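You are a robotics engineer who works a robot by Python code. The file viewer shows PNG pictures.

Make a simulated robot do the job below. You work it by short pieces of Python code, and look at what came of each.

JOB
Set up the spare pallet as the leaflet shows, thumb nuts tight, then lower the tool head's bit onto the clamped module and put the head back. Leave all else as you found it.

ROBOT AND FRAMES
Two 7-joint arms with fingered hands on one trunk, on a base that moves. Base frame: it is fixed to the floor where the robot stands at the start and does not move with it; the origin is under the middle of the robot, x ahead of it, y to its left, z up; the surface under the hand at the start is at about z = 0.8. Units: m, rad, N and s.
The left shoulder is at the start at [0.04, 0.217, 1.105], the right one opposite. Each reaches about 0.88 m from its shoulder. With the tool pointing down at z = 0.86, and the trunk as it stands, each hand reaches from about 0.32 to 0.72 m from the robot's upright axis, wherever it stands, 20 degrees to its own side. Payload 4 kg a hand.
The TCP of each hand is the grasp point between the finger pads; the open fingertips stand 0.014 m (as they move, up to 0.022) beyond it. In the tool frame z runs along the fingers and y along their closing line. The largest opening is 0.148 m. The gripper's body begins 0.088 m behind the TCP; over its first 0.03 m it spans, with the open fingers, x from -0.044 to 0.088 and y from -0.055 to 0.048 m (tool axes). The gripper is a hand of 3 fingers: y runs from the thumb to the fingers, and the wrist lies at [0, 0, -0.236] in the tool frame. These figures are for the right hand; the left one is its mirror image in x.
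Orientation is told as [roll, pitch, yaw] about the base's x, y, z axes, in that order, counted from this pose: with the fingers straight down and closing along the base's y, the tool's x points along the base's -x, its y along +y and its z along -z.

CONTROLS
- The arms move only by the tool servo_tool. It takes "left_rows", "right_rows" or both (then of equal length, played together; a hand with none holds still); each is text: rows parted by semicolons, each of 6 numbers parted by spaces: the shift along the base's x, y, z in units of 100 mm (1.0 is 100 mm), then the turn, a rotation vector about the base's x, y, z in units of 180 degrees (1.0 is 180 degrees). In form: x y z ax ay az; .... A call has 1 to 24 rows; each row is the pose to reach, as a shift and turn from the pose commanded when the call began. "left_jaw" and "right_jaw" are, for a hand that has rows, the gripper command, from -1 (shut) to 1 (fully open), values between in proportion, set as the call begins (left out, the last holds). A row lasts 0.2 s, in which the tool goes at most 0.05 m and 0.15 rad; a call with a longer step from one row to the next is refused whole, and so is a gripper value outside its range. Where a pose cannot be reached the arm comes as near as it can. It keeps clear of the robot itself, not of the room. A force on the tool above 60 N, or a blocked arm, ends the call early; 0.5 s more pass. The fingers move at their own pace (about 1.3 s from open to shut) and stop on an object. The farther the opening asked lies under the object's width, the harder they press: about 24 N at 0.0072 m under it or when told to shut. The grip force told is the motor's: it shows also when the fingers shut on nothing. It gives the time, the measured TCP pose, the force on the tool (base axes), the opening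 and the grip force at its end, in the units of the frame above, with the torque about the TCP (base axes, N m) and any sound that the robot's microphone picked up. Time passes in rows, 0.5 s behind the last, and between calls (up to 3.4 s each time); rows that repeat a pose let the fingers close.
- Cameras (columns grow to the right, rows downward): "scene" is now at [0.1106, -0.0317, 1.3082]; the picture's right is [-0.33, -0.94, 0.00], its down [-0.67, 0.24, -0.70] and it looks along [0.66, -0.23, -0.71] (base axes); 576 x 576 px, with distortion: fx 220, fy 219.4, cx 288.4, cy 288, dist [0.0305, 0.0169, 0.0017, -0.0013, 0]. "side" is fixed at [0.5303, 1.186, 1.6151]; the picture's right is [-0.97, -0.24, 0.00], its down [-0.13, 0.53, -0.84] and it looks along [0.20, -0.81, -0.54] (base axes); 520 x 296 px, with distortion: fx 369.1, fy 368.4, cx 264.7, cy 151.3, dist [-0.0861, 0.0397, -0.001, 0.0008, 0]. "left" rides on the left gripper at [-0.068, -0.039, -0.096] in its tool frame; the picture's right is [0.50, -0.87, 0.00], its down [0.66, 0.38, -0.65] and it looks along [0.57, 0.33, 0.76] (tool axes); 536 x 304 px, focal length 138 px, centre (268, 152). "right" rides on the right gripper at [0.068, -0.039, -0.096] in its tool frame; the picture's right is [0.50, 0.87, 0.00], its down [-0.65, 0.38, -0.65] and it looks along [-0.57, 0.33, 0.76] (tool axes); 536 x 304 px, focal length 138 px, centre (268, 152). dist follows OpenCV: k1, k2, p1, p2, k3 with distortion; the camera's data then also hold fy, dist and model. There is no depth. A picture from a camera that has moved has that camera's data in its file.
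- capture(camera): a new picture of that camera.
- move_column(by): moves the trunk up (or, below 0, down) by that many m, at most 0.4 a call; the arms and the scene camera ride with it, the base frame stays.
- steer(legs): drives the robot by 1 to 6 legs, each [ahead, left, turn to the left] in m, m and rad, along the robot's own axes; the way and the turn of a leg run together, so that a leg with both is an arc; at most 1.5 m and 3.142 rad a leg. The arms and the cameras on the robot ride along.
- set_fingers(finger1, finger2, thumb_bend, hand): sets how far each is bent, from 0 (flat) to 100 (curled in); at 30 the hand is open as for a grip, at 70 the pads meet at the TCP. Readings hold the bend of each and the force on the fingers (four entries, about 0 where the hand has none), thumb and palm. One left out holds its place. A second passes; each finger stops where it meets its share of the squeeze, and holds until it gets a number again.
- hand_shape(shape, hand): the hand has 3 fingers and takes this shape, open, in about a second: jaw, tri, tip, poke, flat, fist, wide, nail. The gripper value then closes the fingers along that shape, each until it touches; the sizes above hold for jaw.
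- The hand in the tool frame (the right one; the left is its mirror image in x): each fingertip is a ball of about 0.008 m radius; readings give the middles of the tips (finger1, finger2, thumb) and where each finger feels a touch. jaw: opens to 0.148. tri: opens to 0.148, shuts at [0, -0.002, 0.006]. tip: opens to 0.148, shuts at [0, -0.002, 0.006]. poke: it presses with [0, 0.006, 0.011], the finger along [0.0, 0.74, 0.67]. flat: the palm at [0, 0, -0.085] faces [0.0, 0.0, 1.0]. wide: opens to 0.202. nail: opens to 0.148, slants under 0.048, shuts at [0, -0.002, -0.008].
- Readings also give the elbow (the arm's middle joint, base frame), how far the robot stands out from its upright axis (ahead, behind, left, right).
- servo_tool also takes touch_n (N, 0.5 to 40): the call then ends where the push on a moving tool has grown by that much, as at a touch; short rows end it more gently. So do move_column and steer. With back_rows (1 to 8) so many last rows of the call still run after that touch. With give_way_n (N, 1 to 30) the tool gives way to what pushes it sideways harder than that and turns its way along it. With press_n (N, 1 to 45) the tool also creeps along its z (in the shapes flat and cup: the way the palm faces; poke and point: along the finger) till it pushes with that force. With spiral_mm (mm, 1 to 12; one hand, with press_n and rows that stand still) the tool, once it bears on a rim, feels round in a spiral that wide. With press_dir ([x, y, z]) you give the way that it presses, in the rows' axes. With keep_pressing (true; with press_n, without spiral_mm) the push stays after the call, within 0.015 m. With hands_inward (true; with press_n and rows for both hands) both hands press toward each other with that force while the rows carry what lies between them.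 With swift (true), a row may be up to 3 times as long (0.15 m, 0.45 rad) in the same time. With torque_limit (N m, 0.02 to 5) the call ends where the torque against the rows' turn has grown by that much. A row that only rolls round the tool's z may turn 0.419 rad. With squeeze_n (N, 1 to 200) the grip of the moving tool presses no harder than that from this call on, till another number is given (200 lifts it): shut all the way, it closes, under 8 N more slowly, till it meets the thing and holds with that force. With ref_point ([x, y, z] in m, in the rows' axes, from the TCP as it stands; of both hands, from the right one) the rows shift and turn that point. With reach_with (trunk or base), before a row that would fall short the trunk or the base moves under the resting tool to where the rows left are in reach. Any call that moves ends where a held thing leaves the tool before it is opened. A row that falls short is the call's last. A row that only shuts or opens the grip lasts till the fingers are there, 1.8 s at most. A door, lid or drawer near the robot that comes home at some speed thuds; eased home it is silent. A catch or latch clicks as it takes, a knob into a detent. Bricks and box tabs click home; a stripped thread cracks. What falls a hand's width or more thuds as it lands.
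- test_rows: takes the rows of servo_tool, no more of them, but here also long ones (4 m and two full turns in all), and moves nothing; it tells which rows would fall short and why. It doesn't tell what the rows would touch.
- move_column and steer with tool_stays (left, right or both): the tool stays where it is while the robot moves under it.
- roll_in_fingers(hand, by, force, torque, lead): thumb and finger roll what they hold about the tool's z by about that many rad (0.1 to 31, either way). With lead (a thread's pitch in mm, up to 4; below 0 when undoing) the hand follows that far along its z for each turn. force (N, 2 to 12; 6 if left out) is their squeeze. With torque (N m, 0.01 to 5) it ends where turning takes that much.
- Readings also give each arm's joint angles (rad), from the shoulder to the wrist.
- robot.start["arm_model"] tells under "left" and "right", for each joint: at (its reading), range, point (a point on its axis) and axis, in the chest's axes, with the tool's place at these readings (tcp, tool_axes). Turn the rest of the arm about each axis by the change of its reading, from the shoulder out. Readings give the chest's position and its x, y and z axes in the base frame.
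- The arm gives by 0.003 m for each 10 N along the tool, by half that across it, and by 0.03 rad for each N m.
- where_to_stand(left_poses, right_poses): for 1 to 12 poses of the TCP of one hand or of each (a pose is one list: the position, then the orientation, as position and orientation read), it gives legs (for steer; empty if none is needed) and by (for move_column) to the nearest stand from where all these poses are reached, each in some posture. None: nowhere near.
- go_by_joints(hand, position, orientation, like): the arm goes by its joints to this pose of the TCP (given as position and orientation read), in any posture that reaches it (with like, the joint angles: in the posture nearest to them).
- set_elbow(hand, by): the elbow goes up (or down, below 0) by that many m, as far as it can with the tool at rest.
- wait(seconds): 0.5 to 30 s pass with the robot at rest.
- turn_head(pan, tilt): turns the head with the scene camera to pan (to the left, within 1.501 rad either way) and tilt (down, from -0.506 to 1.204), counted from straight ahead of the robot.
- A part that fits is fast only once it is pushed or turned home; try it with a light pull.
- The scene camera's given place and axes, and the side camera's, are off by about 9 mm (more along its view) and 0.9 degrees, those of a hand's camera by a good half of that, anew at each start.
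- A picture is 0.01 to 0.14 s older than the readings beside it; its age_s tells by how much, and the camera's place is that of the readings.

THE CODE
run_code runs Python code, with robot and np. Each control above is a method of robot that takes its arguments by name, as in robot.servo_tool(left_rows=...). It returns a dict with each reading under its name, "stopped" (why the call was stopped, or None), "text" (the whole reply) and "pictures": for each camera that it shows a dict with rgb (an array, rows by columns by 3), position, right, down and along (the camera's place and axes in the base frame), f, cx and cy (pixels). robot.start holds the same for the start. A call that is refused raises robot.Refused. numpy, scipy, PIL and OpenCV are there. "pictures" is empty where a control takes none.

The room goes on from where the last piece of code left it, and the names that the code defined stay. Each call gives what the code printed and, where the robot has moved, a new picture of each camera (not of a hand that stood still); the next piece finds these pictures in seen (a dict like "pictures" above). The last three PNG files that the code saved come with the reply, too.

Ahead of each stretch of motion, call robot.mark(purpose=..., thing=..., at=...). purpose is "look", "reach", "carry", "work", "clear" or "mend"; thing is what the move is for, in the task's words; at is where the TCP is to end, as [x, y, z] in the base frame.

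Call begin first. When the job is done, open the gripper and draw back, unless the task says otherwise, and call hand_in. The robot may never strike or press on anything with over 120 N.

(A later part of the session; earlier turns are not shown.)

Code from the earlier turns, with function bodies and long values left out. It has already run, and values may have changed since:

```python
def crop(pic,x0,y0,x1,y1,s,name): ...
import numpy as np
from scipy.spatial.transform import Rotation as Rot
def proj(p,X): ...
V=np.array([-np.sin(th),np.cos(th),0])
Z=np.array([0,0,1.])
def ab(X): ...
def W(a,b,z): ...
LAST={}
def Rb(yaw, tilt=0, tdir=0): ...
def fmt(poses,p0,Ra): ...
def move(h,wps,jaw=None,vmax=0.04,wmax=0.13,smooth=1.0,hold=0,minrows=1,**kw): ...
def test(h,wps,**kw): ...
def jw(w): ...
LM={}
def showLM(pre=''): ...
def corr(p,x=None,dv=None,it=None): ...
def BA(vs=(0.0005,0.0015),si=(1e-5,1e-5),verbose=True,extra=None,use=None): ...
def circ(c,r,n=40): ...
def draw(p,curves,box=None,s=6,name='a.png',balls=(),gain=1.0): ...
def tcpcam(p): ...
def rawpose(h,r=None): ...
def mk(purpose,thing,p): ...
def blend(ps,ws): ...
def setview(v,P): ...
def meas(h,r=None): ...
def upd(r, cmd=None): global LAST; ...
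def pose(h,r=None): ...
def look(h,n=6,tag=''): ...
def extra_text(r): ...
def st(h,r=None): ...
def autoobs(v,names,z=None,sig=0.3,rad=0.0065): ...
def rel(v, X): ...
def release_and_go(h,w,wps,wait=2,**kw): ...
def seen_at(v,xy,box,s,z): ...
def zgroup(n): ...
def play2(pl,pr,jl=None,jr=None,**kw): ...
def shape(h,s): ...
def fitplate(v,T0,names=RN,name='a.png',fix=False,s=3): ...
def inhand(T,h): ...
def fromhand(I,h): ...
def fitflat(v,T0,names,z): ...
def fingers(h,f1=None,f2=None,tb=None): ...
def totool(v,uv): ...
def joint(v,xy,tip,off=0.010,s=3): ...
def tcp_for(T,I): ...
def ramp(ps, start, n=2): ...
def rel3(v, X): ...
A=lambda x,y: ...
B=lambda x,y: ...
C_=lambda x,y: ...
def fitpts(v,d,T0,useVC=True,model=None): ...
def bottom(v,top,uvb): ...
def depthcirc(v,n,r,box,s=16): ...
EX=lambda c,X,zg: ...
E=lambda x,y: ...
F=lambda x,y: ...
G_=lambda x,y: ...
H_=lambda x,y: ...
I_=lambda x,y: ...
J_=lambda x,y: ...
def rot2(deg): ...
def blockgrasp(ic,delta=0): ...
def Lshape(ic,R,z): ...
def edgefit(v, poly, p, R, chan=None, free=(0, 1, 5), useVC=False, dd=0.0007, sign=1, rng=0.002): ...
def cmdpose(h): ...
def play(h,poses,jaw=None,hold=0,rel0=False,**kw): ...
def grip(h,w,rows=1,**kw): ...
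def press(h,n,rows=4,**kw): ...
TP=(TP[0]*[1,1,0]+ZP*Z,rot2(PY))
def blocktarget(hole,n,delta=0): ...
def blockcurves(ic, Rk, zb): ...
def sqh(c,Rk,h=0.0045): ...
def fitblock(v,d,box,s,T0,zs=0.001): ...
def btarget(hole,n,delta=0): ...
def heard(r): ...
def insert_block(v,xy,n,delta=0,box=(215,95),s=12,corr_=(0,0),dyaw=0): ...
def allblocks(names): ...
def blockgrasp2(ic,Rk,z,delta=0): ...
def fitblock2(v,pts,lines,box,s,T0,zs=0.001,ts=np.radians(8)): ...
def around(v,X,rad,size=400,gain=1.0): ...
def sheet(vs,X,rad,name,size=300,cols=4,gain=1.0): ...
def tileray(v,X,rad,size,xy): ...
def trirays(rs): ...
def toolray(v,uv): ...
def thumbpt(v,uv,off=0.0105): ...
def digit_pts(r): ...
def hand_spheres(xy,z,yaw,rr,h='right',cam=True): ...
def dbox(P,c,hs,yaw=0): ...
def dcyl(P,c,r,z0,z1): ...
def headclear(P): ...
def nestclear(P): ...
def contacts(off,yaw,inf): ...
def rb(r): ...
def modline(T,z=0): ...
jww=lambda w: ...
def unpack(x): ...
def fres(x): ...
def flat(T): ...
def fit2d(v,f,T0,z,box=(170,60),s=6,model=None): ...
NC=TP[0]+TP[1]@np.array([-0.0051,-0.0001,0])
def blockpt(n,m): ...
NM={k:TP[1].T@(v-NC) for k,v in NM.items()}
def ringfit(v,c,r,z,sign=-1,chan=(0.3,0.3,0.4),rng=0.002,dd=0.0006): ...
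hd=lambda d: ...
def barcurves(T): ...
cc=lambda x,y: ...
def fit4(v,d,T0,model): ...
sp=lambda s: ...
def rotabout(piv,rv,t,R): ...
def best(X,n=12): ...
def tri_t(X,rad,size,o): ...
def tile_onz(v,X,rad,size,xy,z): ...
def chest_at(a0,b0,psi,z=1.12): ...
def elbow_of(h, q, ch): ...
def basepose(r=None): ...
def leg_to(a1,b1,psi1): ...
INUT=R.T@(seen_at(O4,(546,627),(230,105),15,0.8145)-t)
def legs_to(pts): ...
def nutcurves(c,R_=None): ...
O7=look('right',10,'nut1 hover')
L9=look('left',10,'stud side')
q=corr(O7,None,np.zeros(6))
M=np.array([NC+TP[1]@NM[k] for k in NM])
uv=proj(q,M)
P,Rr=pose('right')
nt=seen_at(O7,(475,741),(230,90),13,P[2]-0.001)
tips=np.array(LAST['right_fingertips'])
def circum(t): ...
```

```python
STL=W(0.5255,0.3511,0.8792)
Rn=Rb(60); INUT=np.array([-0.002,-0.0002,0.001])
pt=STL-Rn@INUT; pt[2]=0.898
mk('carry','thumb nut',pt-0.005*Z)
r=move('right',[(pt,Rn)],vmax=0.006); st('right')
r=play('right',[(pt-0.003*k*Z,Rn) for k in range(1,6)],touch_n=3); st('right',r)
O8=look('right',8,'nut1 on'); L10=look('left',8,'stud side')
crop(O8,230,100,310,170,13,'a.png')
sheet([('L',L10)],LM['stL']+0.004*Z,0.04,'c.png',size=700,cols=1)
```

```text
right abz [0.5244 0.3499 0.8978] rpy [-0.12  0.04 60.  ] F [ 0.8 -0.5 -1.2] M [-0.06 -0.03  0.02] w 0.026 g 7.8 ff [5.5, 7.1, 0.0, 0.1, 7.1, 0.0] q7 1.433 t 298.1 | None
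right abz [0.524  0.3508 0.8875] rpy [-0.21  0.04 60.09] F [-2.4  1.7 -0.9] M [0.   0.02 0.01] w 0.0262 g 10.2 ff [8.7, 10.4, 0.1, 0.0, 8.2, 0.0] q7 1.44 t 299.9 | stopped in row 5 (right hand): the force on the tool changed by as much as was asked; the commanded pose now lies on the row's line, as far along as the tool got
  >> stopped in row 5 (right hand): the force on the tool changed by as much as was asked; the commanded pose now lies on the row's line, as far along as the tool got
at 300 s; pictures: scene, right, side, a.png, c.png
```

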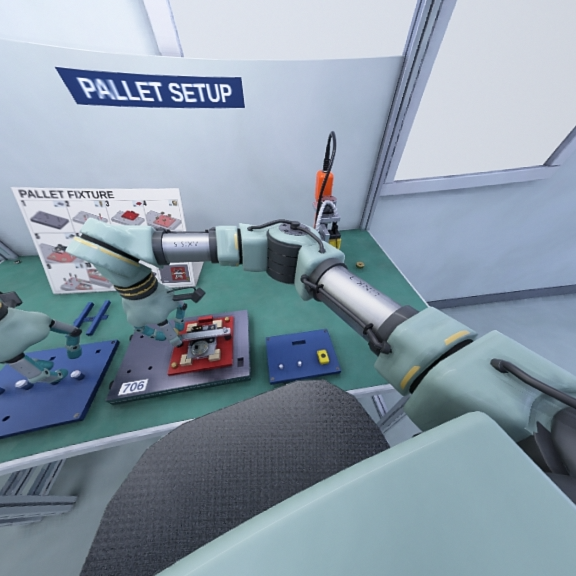

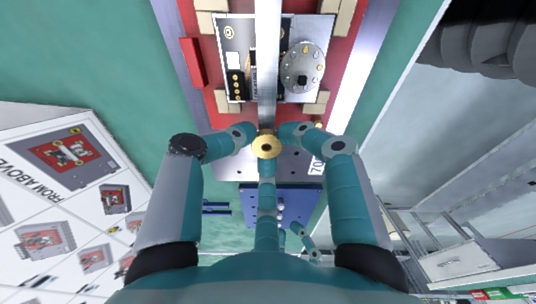

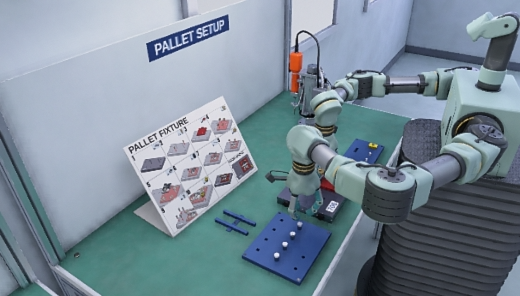

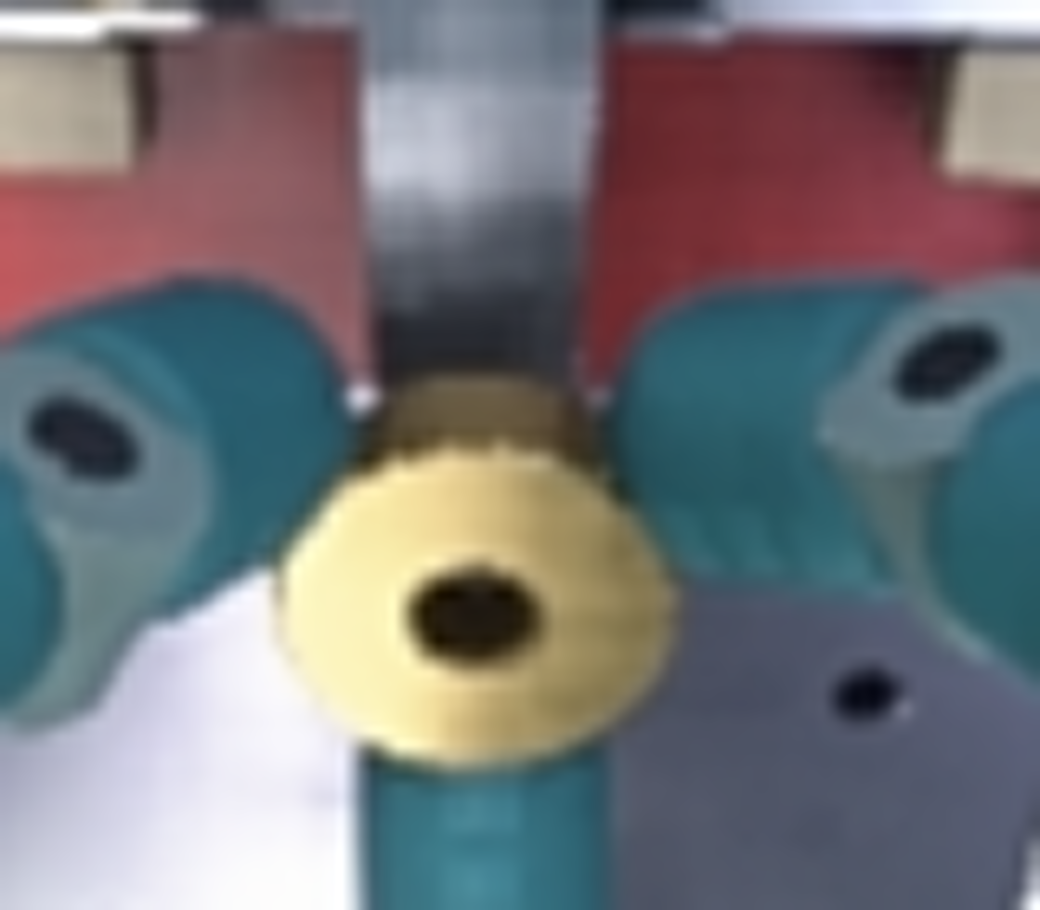

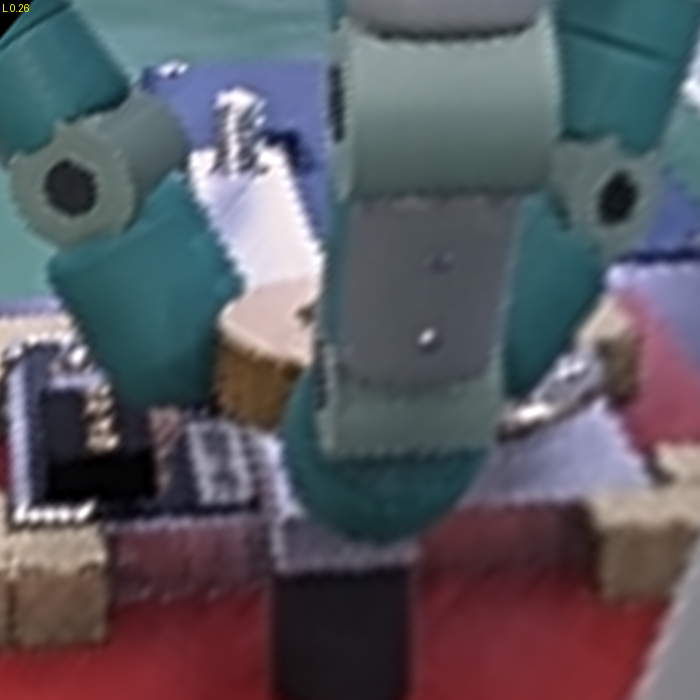

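```python
P,Rr=pose('right')
mk('work','thumb nut',P-0.005*Z)
r=play('right',[(P+ (W(-0.0003,0.0002,0)-W(0,0,0)),Rr)]*3,rel0=True,press_n=4); st('right',r)
print(r['text'][:600])
```

```text
right abz [0.5243 0.3507 0.8861] rpy [-0.23 -0.15 60.04] F [-0.8  0.9  6.2] M [ 0.02 -0.01  0.04] w 0.0261 g 11.9 ff [9.5, 11.8, 0.0, 0.1, 10.2, 0.1] q7 1.443 t 300.9 | None
clock: 300.9
left_position: [0.6318, 0.3924, 0.8856]
left_orientation: [0.0, 0.0, 0.676]
left_force: [-0.2, 0.0, -0.4]
left_mean force: [0.07, 0.08, -0.03]
left_moment: [0.04, -0.02, -0.04]
left_gripper_width: 0.0279
left_grip_force: 0.1
left_shape: jaw
left_bend: [63.0, 63.0, 63.0]
left_finger forces: [0.0, 0.0, 0.0, 0.0, 0.1, 0.0]
left_fingertips: [[-0.0186, 0.0107, 0.0055], [0.0198, 0.0113, 0.0059], [0.0008, -0.0215, 0.0057]]
left_joint angles: [1.749, 1.044, -1.792, 1.848, -2.063, 1.787, -0.545]
left_elbow: [0.4344, 0.593, 1.1474]
right_position: [0.6025, 0.1875, 0.8863]
right_orientation:
at 301 s; pictures: scene, side
```

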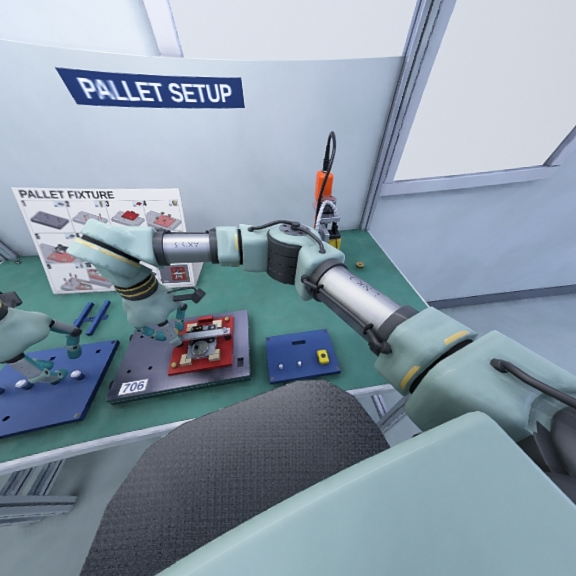

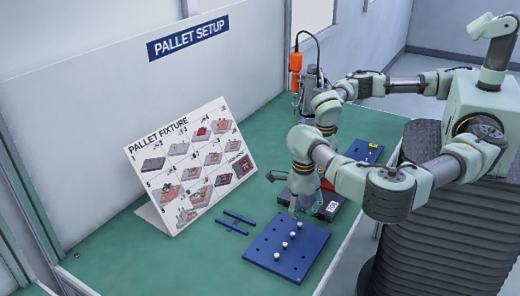

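```python
r=upd(robot.servo_tool(right_rows='0 0 0.02 0 0 0'),None); st('right')
r=upd(robot.roll_in_fingers(hand='right',by=6.3,force=6,torque=0.15,lead=1.25),None); st('right',r)
print([l for l in r['text'].split('\n') if not l.startswith('left_')])
O9=look('right',8,'nut1 roll'); L11=look('left',8,'stud side')
crop(O9,230,100,310,170,13,'a.png')
sheet([('L',L11)],LM['stL']+0.004*Z,0.04,'c.png',size=700,cols=1)
```

```text
right abz [0.5243 0.3505 0.8865] rpy [-0.24 -0.09 60.12] F [-1.   2.3  2.6] M [ 0.05 -0.    0.05] w 0.0263 g 11.8 ff [9.5, 11.3, 0.0, 0.0, 9.3, 0.0] q7 1.442 t 301.4 | None
right abz [0.5249 0.3524 0.8851] rpy [-0.2   0.36 58.98] F [-0.2  0.  -0.5] M [ 0.    0.02 -0.03] w 0.0362 g 0.2 ff [0.0, 0.0, 0.0, 0.0, 0.1, 0.0] q7 1.602 t 328.1 | None
  >> fingers rolled: 6.301 | strokes: 3
['clock: 328.1', 'right_position: [0.6038, 0.1894, 0.8846]', 'right_orientation: [-0.003, 0.007, 0.741]', 'right_force: [-0.2, 0.1, -0.5]', 'right_mean force: [-0.09, -0.04, 0.23]', 'right_moment: [0.01, 0.02, -0.03]', 'right_gripper_width: 0.0362', 'right_grip_force: 0.2', 'right_shape: tip', 'right_bend: [60.0, 60.0, 60.0]', 'right_finger forces: [0.0, 0.0, 0.0, 0.0, 0.1, 0.0]', 'right_fingertips: [[0.0234, 0.0132, 0.0068], [-0.0234, 0.0126, 0.0056], [0.0004, -0.0273, 0.0052]]', 'right_joint angles: [1.625, -0.14, -1.644, 1.326, -2.079, 1.826, 1.602]', 'right_elbow: [0.5071, -0.0784, 1.1403]', 'trunk travel left (down, up): [-0.287, 0.218]', 'robot x, y, heading: [0.1315, 0.1062, -0.116]', 'stands out: [0.573, 0.276, 0.593, 0.276]', 'chest position: [0.1338, 0.1065, 1.1215]', 'chest axes: [[0.9934, -0.1147, -0.0046], [0.1147, 0.9934, -0.0022], [0.0048, 0.0017, 1.0]]', 'head pan, tilt: [-0.337, 0.787]', 'fingers rolled: 6.301', 'strokes: 3']
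at 328 s; pictures: scene, right, side, a.png, c.png
```

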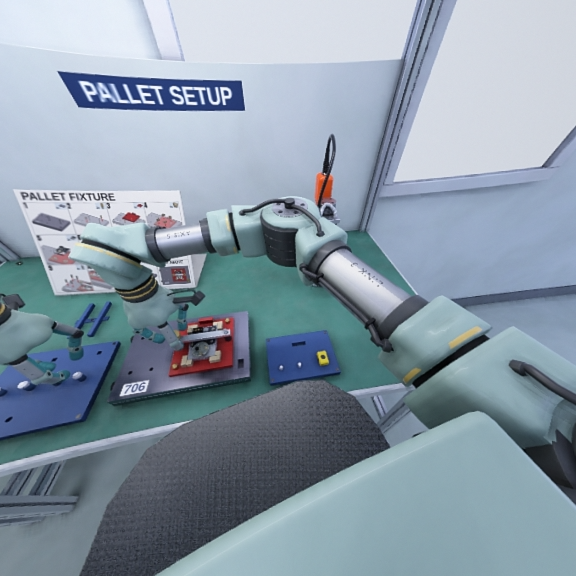

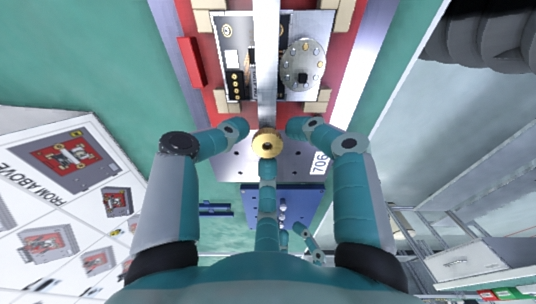

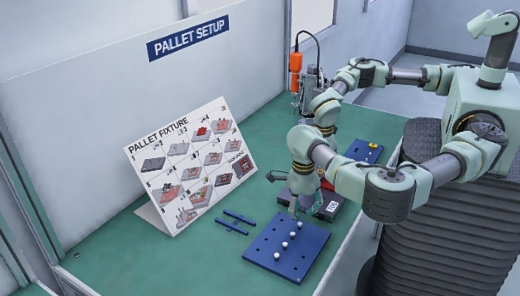

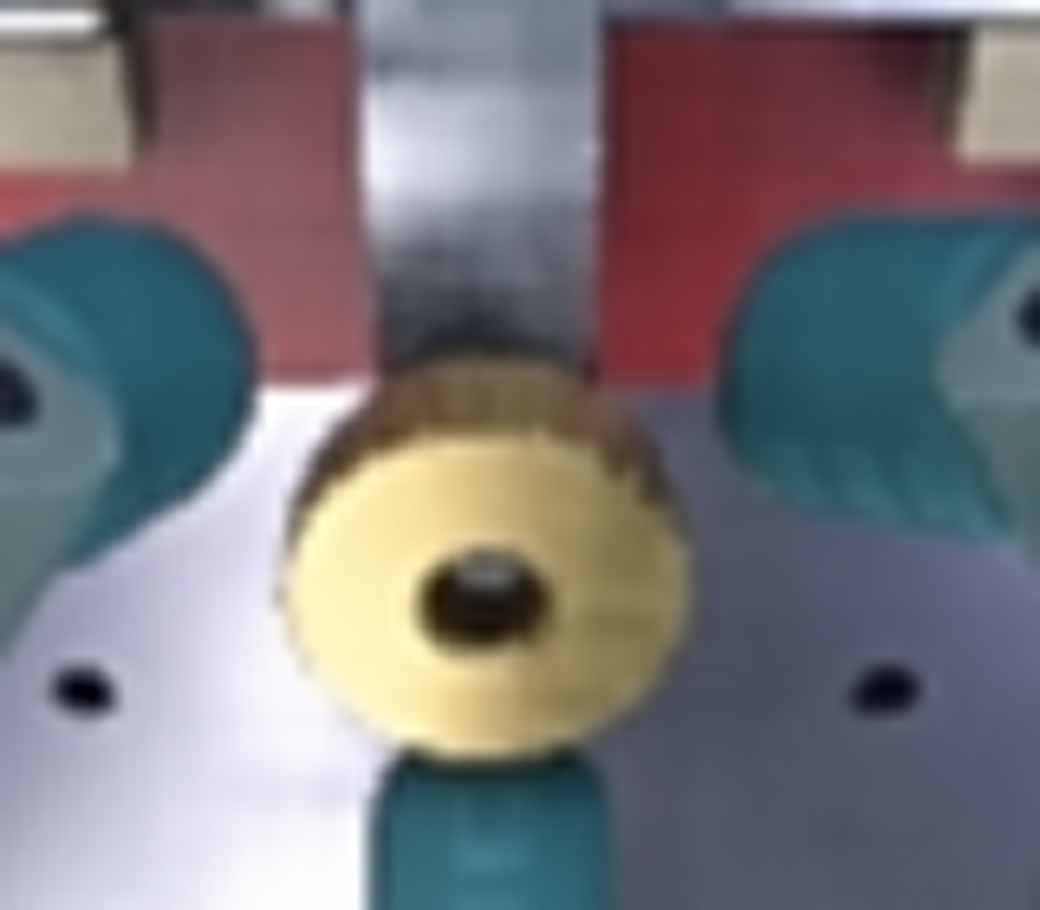

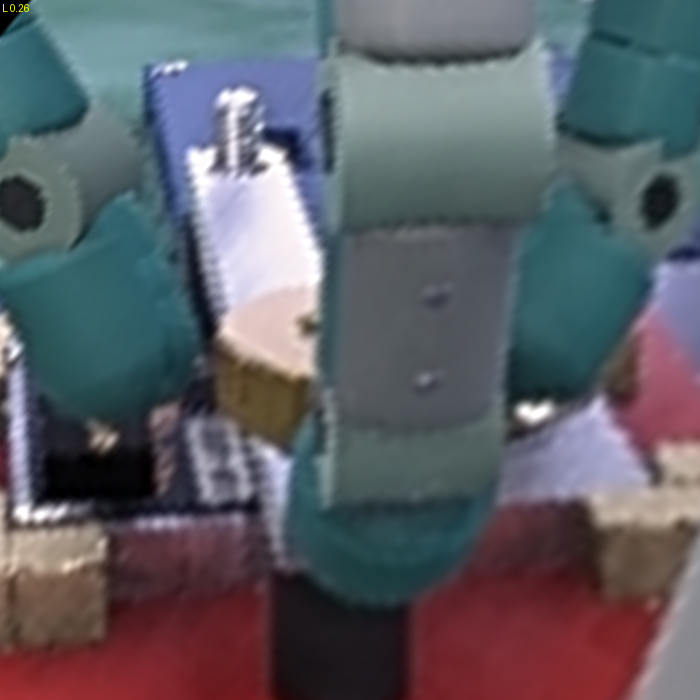

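```python
r=upd(robot.roll_in_fingers(hand='right',by=25,force=10,torque=0.3,lead=1.25),None); st('right',r)
print(r['text'].split('\n')[-4:],LAST['right_elbow'])
O10=look('right',8,'nut1 roll'); L12=look('left',8,'stud side')
crop(O10,230,100,310,170,13,'a.png')
sheet([('L',L12)],LM['stL']+0.004*Z,0.04,'c.png',size=700,cols=1)
```

```text
right abz [0.5122 0.3535 0.8807] rpy [ -0.26   2.44 -22.79] F [ 0.4 -0.1 -0.8] M [ 0.01  0.02 -0.05] w 0.0534 g 0.1 ff [0.0, 0.2, 0.0, 0.0, 0.1, 0.0] q7 2.937 t 393.0 | None
  >> fingers rolled: 10.856 | strokes: 6
['chest axes: [[0.9934, -0.1147, -0.0046], [0.1147, 0.9934, -0.0022], [0.0048, 0.0017, 1.0]]', 'head pan, tilt: [-0.337, 0.787]', 'fingers rolled: 10.856', 'strokes: 6'] [0.5074, -0.078, 1.094]
at 393 s; pictures: scene, right, side, a.png, c.png
```

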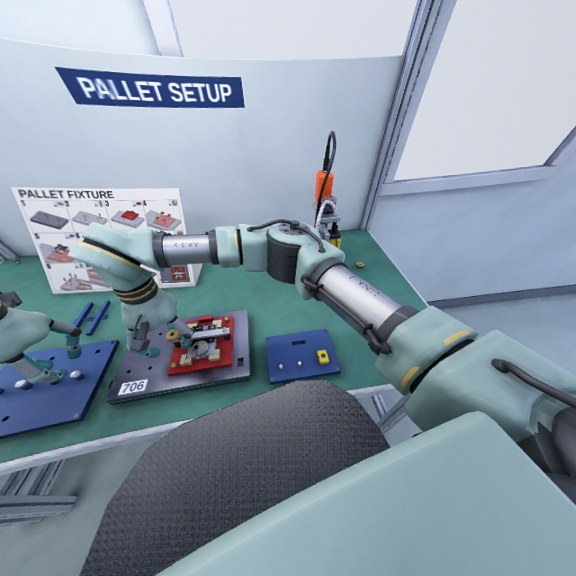

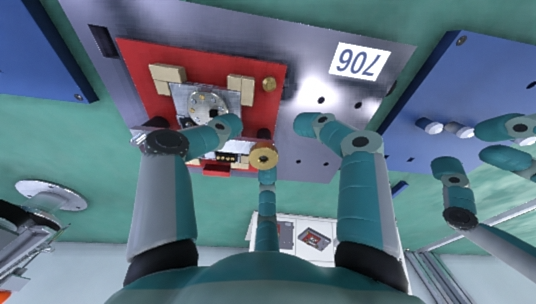

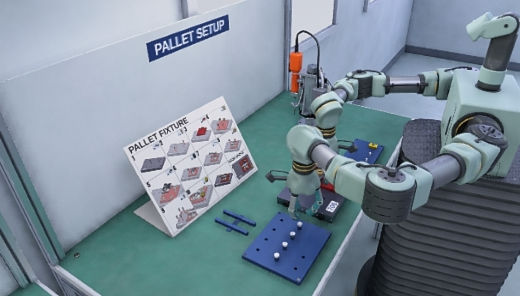

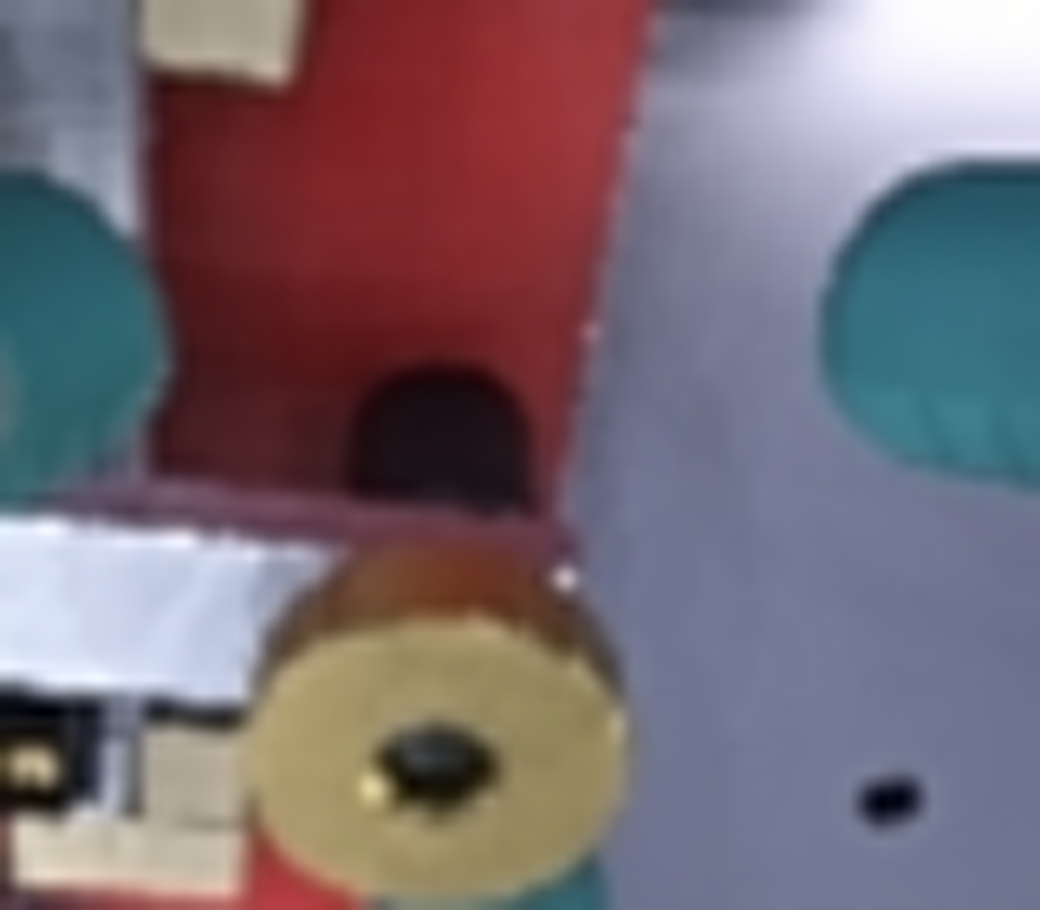

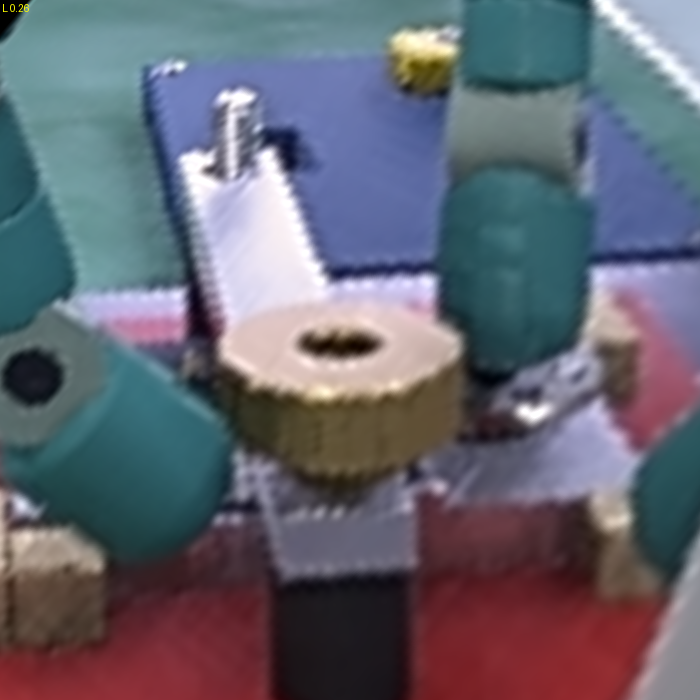

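```python
print(r['text']); print(r['stopped'])
sheet([('L10',L10),('L11',L11),('L12',L12),('L9',L9)],LM['stL']-0.002*Z,0.025,'c.png',size=600,cols=2,gain=1.3)
crop(O10,200,100,330,200,9,'a.png')
```

```text
clock: 393.0
left_position: [0.6321, 0.3923, 0.8855]
left_orientation: [0.001, 0.0, 0.676]
left_force: [-0.2, 0.1, -0.1]
left_mean force: [-0.21, -0.31, -0.19]
left_moment: [0.0, -0.01, -0.03]
left_gripper_width: 0.0279
left_grip_force: 0.0
left_shape: jaw
left_bend: [63.0, 63.0, 63.0]
left_finger forces: [0.0, 0.0, 0.0, 0.0, 0.0, 0.0]
left_fingertips: [[-0.0186, 0.0107, 0.0055], [0.0198, 0.0113, 0.0059], [0.0008, -0.0215, 0.0057]]
left_joint angles: [1.747, 1.045, -1.787, 1.848, -2.065, 1.791, -0.546]
left_elbow: [0.4327, 0.5864, 1.1462]
right_position: [0.5916, 0.1936, 0.8802]
right_orientation: [-0.005, 0.043, -0.686]
right_force: [0.4, -0.2, -0.8]
right_mean force: [-0.2, -0.3, -0.21]
right_moment: [0.02, 0.02, -0.05]
right_gripper_width: 0.0534
right_grip_force: 0.1
right_shape: tip
right_bend: [56.0, 56.0, 56.0]
right_finger forces: [0.0, 0.2, 0.0, 0.0, 0.1, 0.0]
right_fingertips: [[0.0297, 0.0167, 0.0059], [-0.0296, 0.0169, 0.0054], [-0.0004, -0.0334, 0.0043]]
right_joint angles: [1.494, -0.134, -1.456, 1.351, -2.32, 2.039, 2.937]
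right_elbow: [0.5074, -0.078, 1.094]
trunk travel left (down, up): [-0.287, 0.218]
robot x, y, heading: [0.1315, 0.1062, -0.116]
stands out: [0.573, 0.276, 0.593, 0.276]
chest position: [0.1326, 0.1065, 1.1172]
chest axes: [[0.9934, -0.1147, -0.0046], [0.1147, 0.9934, -0.0022], [0.0048, 0.0017, 1.0]]
head pan, tilt: [-0.337, 0.787]
fingers rolled: 10.856
strokes: 6
None
at 393 s; pictures: c.png, a.png
```

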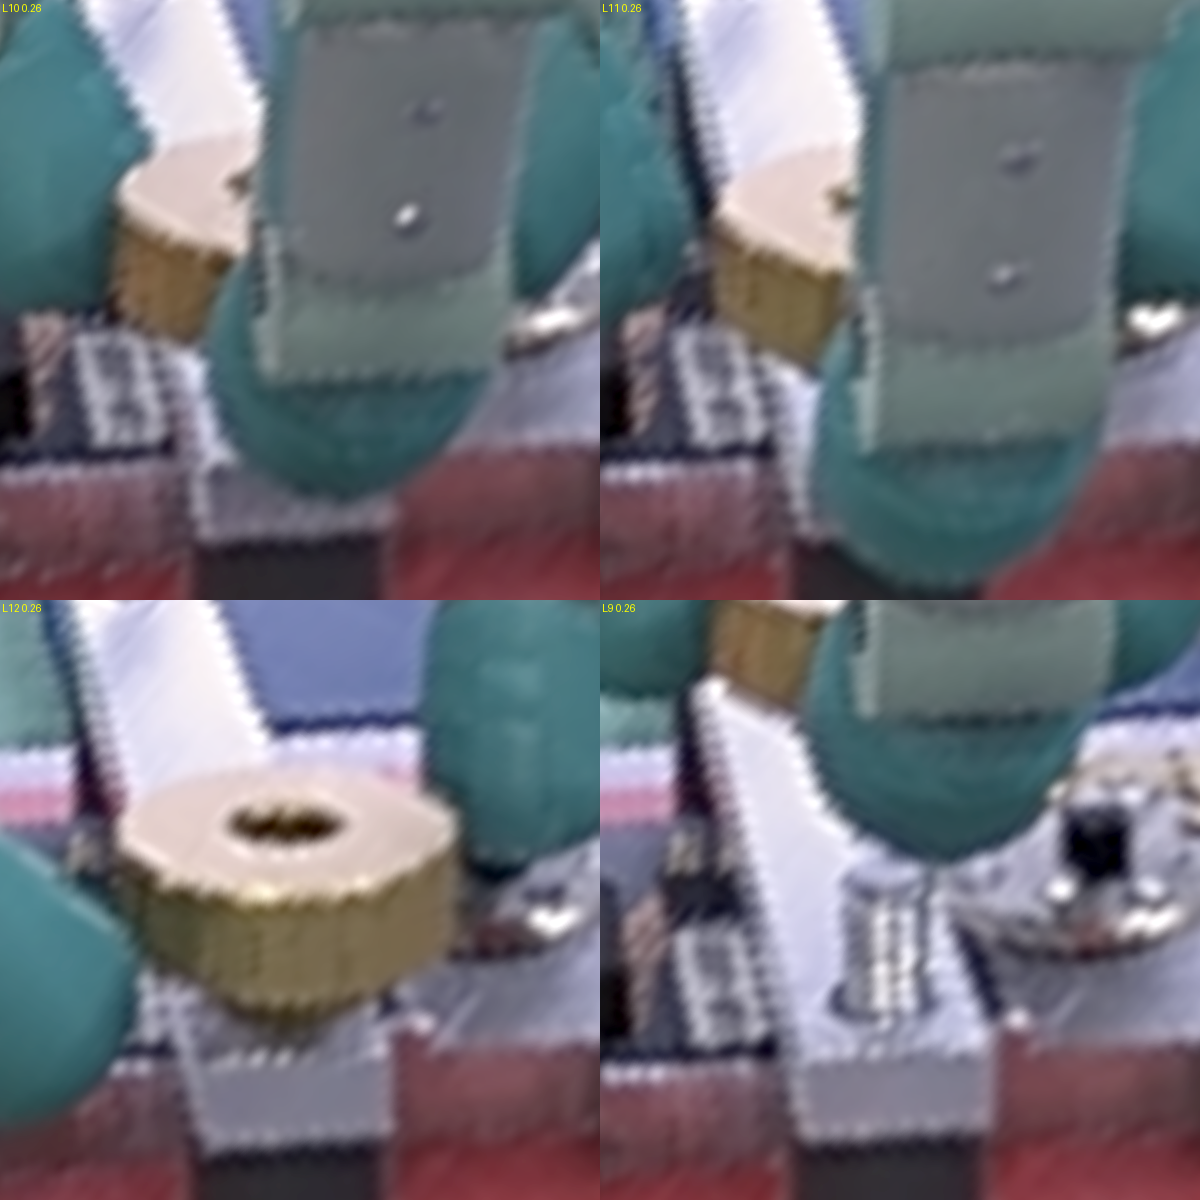

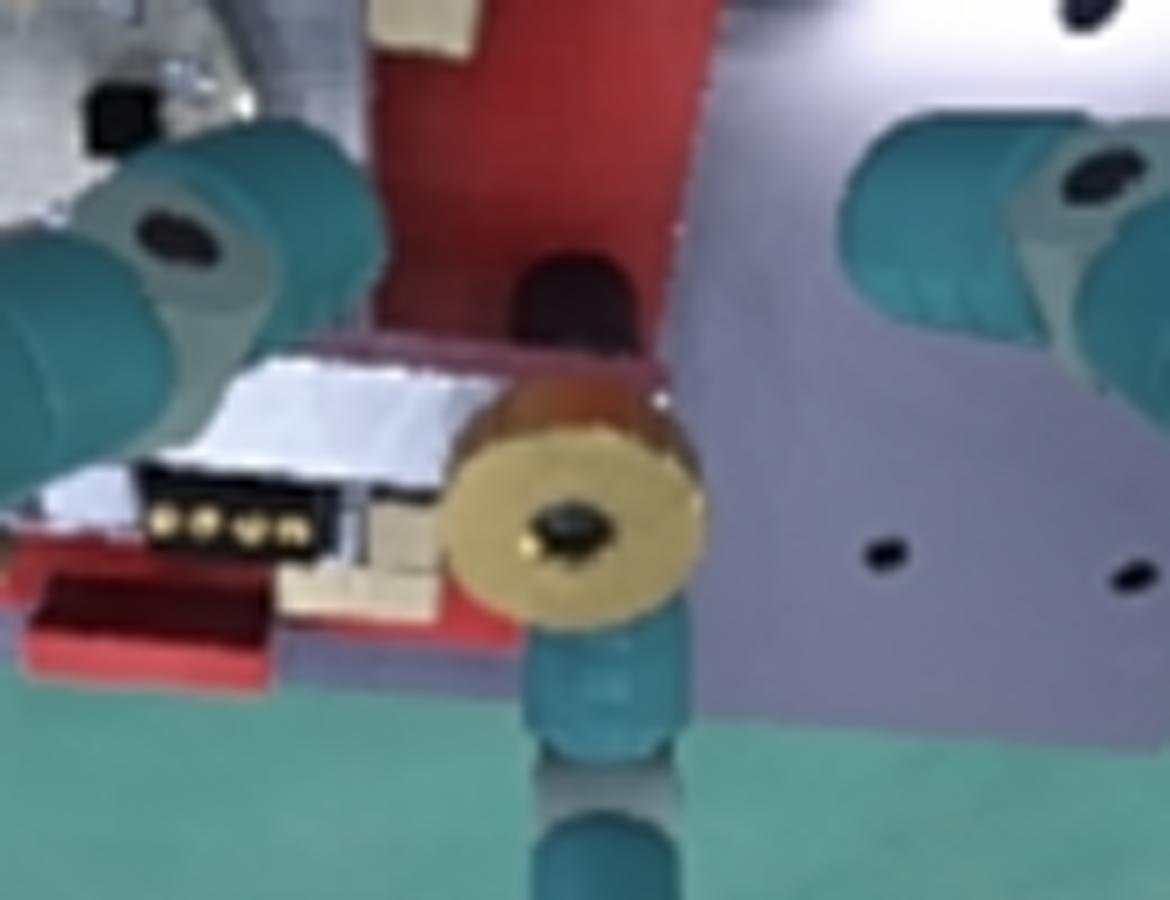

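```python
X=LM['stL']-0.002*Z
def zray(v,X,rad,size,xy,axis):
    o,e=tileray(v,X,rad,size,xy); t=((axis-o)[:2]@e[:2])/(e[:2]@e[:2]); return o+t*e
for n,v,xy in [('stud tip',L9,(885-600,875-600)),('hole',L9,(885-600,1003-600)),('nut L10',L10,(285,182)),('nut L11',L11,(287,197)),('nut L12',L12,(286,223))]:
    print(n,ab(zray(v,X,0.025,600,xy,STL)))
o,e=tileray(L12,X,0.025,600,(286,223)); print('elev',np.degrees(np.arcsin(-e[2])))
# near edge points
for n,xy in [('top near',(286,292)),('knurl bottom near',(286,405))]:
    print(n,ab(zray(L12,X,0.025,600,xy,STL+0.01425*V)))
print('hub bottom near', ab(zray(L12,X,0.025,600,(286,432),STL+0.007*V)))
print('bar end top', ab(zray(L12,X,0.025,600,(290,455),STL+0.011*V)))
for z in (0.881,0.882,0.883,0.884): print(z,ab(seen_at(O10,(571,527),(200,100),9,z)))
print(ab(O10['position']))
```

```text
stud tip [0.5261 0.351  0.879 ]
hole [0.5262 0.351  0.8672]
nut L10 [0.5261 0.351  0.8873]
nut L11 [0.526 0.351 0.886]
nut L12 [0.526  0.351  0.8837]
elev 22.424253690338514
top near [0.5282 0.3649 0.8836]
knurl bottom near [0.5283 0.3649 0.8738]
hub bottom near [0.5272 0.3578 0.8678]
bar end top [0.5274 0.3618 0.8677]
0.881 [0.5275 0.3509 0.881 ]
0.882 [0.5267 0.3509 0.882 ]
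0.883 [0.5258 0.3508 0.883 ]
0.884 [0.5249 0.3507 0.884 ]
[0.4382 0.3424 0.9793]
at 393 s; pictures: none, as the robot has not moved
```

```python
STL=W(0.5254,0.351,0.8792)
def rolls(p,y0,y1,step=0.40,ease=True):
    n=int(np.ceil(abs(np.radians(y1-y0))/step))+(1 if ease else 0); w=np.ones(n)
    if ease and n>2: w[0]=.55; w[-1]=.45
    s=np.cumsum(w)/w.sum(); return [(p,Rb(y0+(y1-y0)*k)) for k in s]
pc=STL.copy(); pc[2]=0.8855
mk('work','thumb nut',pc)
P,Rr=pose('right')
ps=[(P+0.004*Z+(pc-P)*[0.2,0.2,0],Rb(-22)),(pc,Rb(-16))]+rolls(pc,-16,200)
t=robot.test_rows(right_rows=fmt(ps,*pose('right'))); print(t['text'][:800])
```

```text
right hand would fall short: row 11, 12, 13 (row 11: joint 5, 7 at its end (1 is at the shoulder); short by 0.001 m and 2.496 rad; another posture of the arm reaches the last pose; with reach_with the robot looks for a place from which the rows are in reach)
right fingertips at the last pose, as now bent (base frame): [[0.634, 0.172, 0.879], [0.574, 0.168, 0.879], [0.601, 0.221, 0.88]]
at 393 s; pictures: scene, side
```

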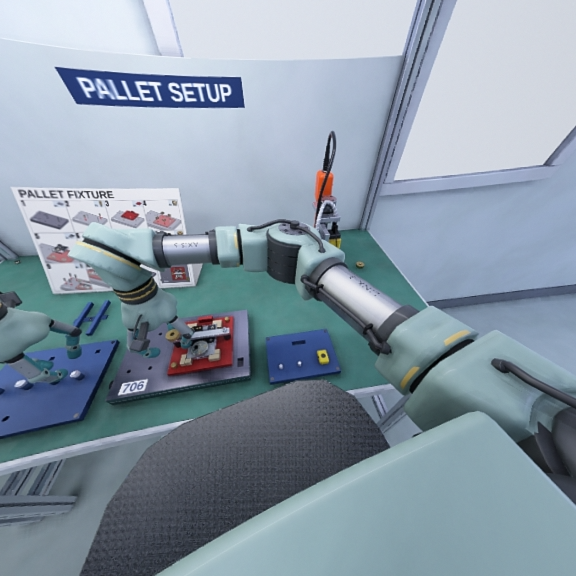

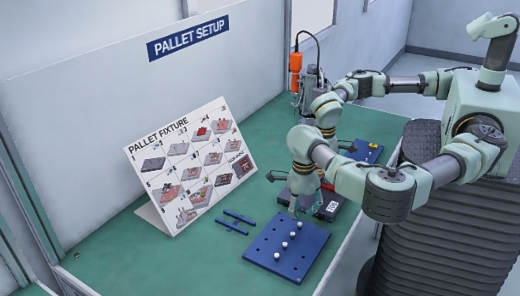

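```python
def fmt(poses,p0,Ra):
    out=[]; prev=np.zeros(3)
    for p,R in poses:
        rv=Rot.from_matrix(R@Ra.T).as_rotvec(); n=np.linalg.norm(rv)
        if n>1e-6:
            cands=[rv*(1+2*np.pi*k/n) for k in (-1,0,1)]; rv=min(cands,key=lambda c:np.linalg.norm(c-prev))
        prev=rv
        out.append(' '.join('%.5f'%x for x in np.r_[(p-p0)*10,rv/np.pi]))
    return '; '.join(out)
print(fmt(ps,*pose('right')).replace('; ','\n'))
t=robot.test_rows(right_rows=fmt(ps,*pose('right'))); print(t['text'][:800])
```

```text
0.02382 -0.01227 0.04000 -0.00739 -0.01145 0.00434
0.11912 -0.06133 0.04771 -0.00678 -0.01183 0.03767
0.11912 -0.06133 0.04771 -0.00554 -0.01251 0.10366
0.11912 -0.06133 0.04771 -0.00315 -0.01355 0.22364
0.11912 -0.06133 0.04771 -0.00057 -0.01430 0.34362
0.11912 -0.06133 0.04771 0.00221 -0.01475 0.46360
0.11912 -0.06133 0.04771 0.00520 -0.01485 0.58357
0.11912 -0.06133 0.04771 0.00845 -0.01458 0.70354
0.11912 -0.06133 0.04771 0.01200 -0.01385 0.82351
0.11912 -0.06133 0.04771 0.01591 -0.01256 0.94347
0.11912 -0.06133 0.04771 0.02029 -0.01056 1.06341
0.11912 -0.06133 0.04771 0.02531 -0.00759 1.18334
0.11912 -0.06133 0.04771 0.02784 -0.00583 1.23729
every row is in reach
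right fingertips at the last pose, as now bent (base frame): [[0.634, 0.172, 0.879], [0.574, 0.168, 0.879], [0.601, 0.221, 0.88]]
at 393 s; pictures: scene, side
```

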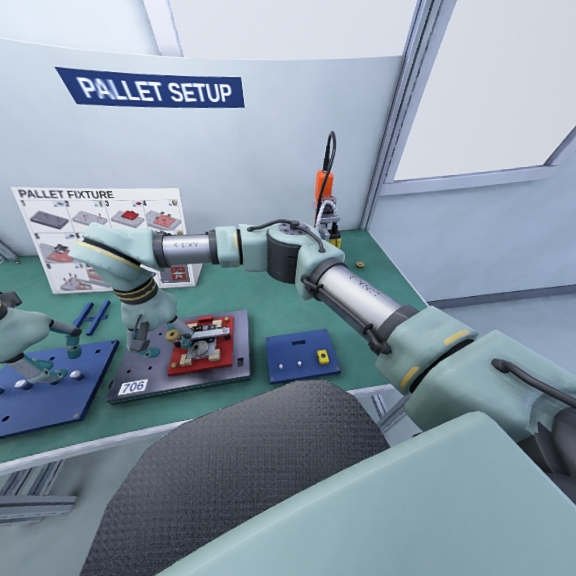

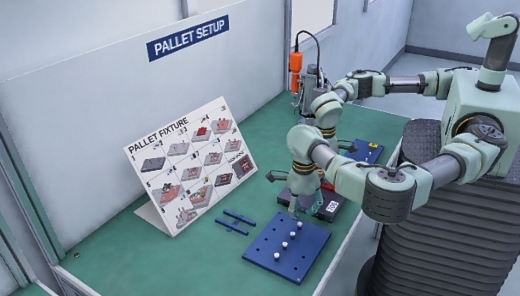

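```python
r=play('right',ps[:2],rel0=True); st('right')
P,Rr=pose('right')
if np.linalg.norm(P-pc)<0.002 and abs(LAST['right_force'][2])<2:
    r=play('right',rolls(pc,-16,200),rel0=True); st('right',r)
O11=look('right',8,'nut1 back'); crop(O11,230,100,310,170,13,'a.png'); P,Rr=pose('right')
print(ab(seen_at(O11,(0,0),(230,100),13,0.8835)), (proj(corr(O11,None,np.zeros(6)),W(0.5254,0.351,0.8835))-[230,100]+.5)*13)
```

```text
right abz [0.5254 0.351  0.8857] rpy [ -0.16  -0.1  -16.04] F [-0.4  0.8  0. ] M [-0.01 -0.02  0.02] w 0.0533 g 0.1 ff [0.0, 0.0, 0.1, 0.0, 0.1, 0.1] q7 2.817 t 394.0 | None
right abz [0.5254 0.3509 0.8856] rpy [   0.12   -0.22 -160.08] F [-0.6 -0.8 -0.3] M [-0.01  0.01  0.03] w 0.0533 g 0.2 ff [0.0, 0.0, 0.0, 0.0, 0.0, 0.1] q7 -0.799 t 396.7 | None
[0.5304 0.3998 0.8835] [[494.32391483 578.68695445]]
at 397 s; pictures: scene, right, side, a.png
```

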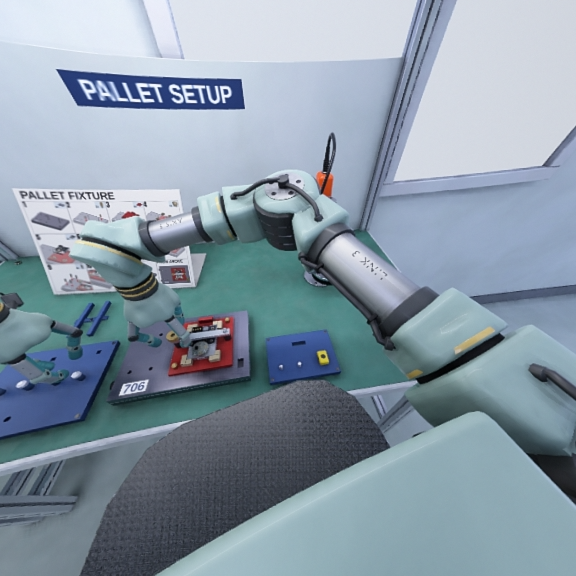

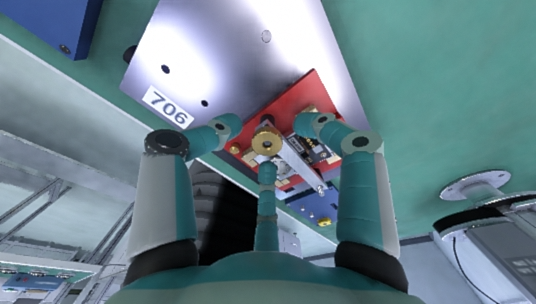

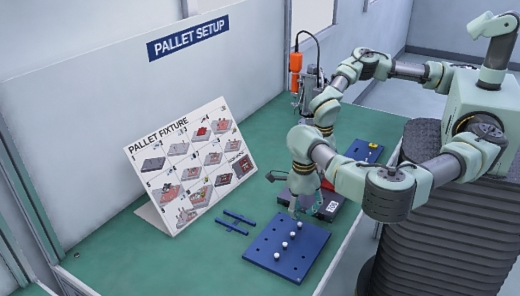

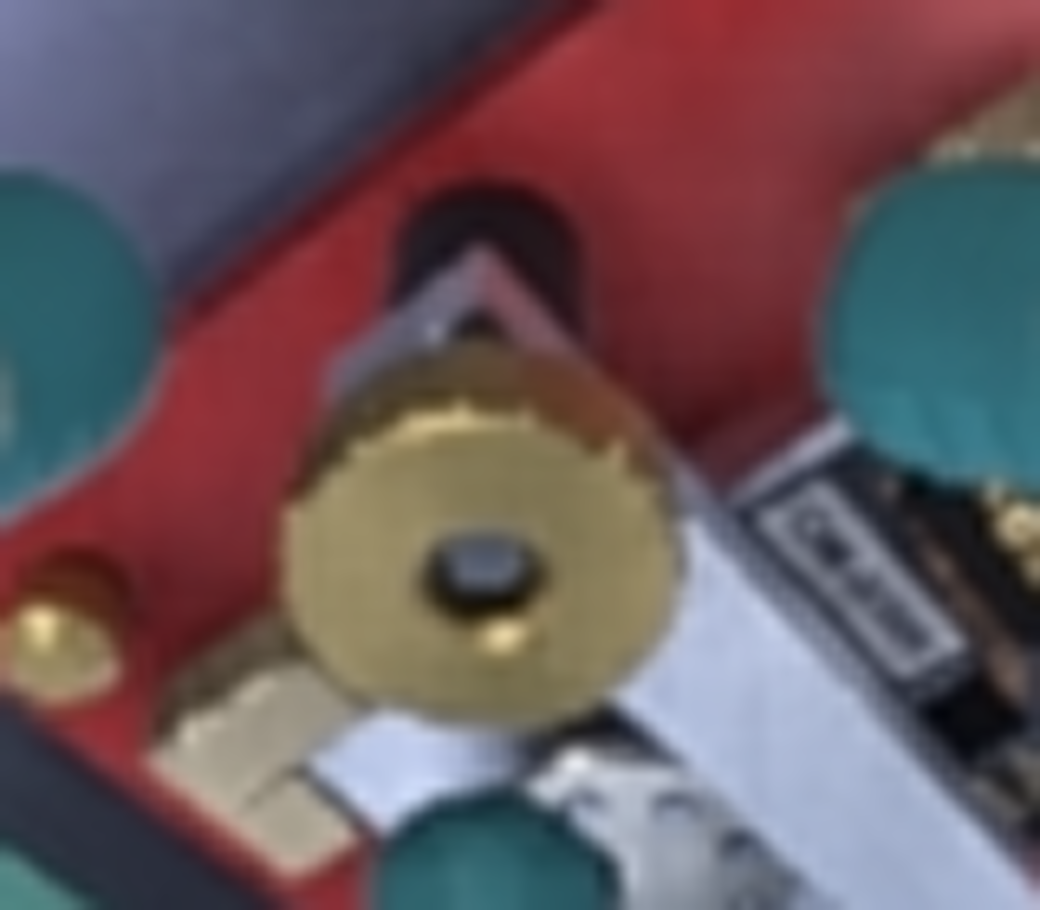

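```python
pc2=pc+np.array([0.0002,0.0003,-0.0005])
r=play('right',[(pc2,Rb(200))]*3,jaw=jw(0.020),squeeze_n=14); st('right')
r=play('right',rolls(pc2,200,10,step=0.2),torque_limit=0.2,rel0=True); st('right',r)
L13=look('left',8,'stud side'); sheet([('L12',L12),('L13',L13)],LM['stL']-0.002*Z,0.025,'c.png',size=600,cols=2,gain=1.3)
```

```text
right abz [0.525  0.3511 0.8847] rpy [   0.01    0.05 -160.09] F [ 0.  -0.5 -0.1] M [-0.02  0.03  0.  ] w 0.0266 g 14.6 ff [11.1, 11.0, 0.0, 0.1, 11.0, 0.0] q7 -0.784 t 397.9 | None
right abz [0.5254 0.3517 0.8848] rpy [-0.05  0.07  9.9 ] F [-1.8 -0.2 -0.4] M [ 0.   -0.01  0.04] w 0.0265 g 14.2 ff [11.7, 10.5, 0.0, 0.1, 11.0, 0.0] q7 2.416 t 402.1 | None
at 402 s; pictures: scene, right, side, c.png
```

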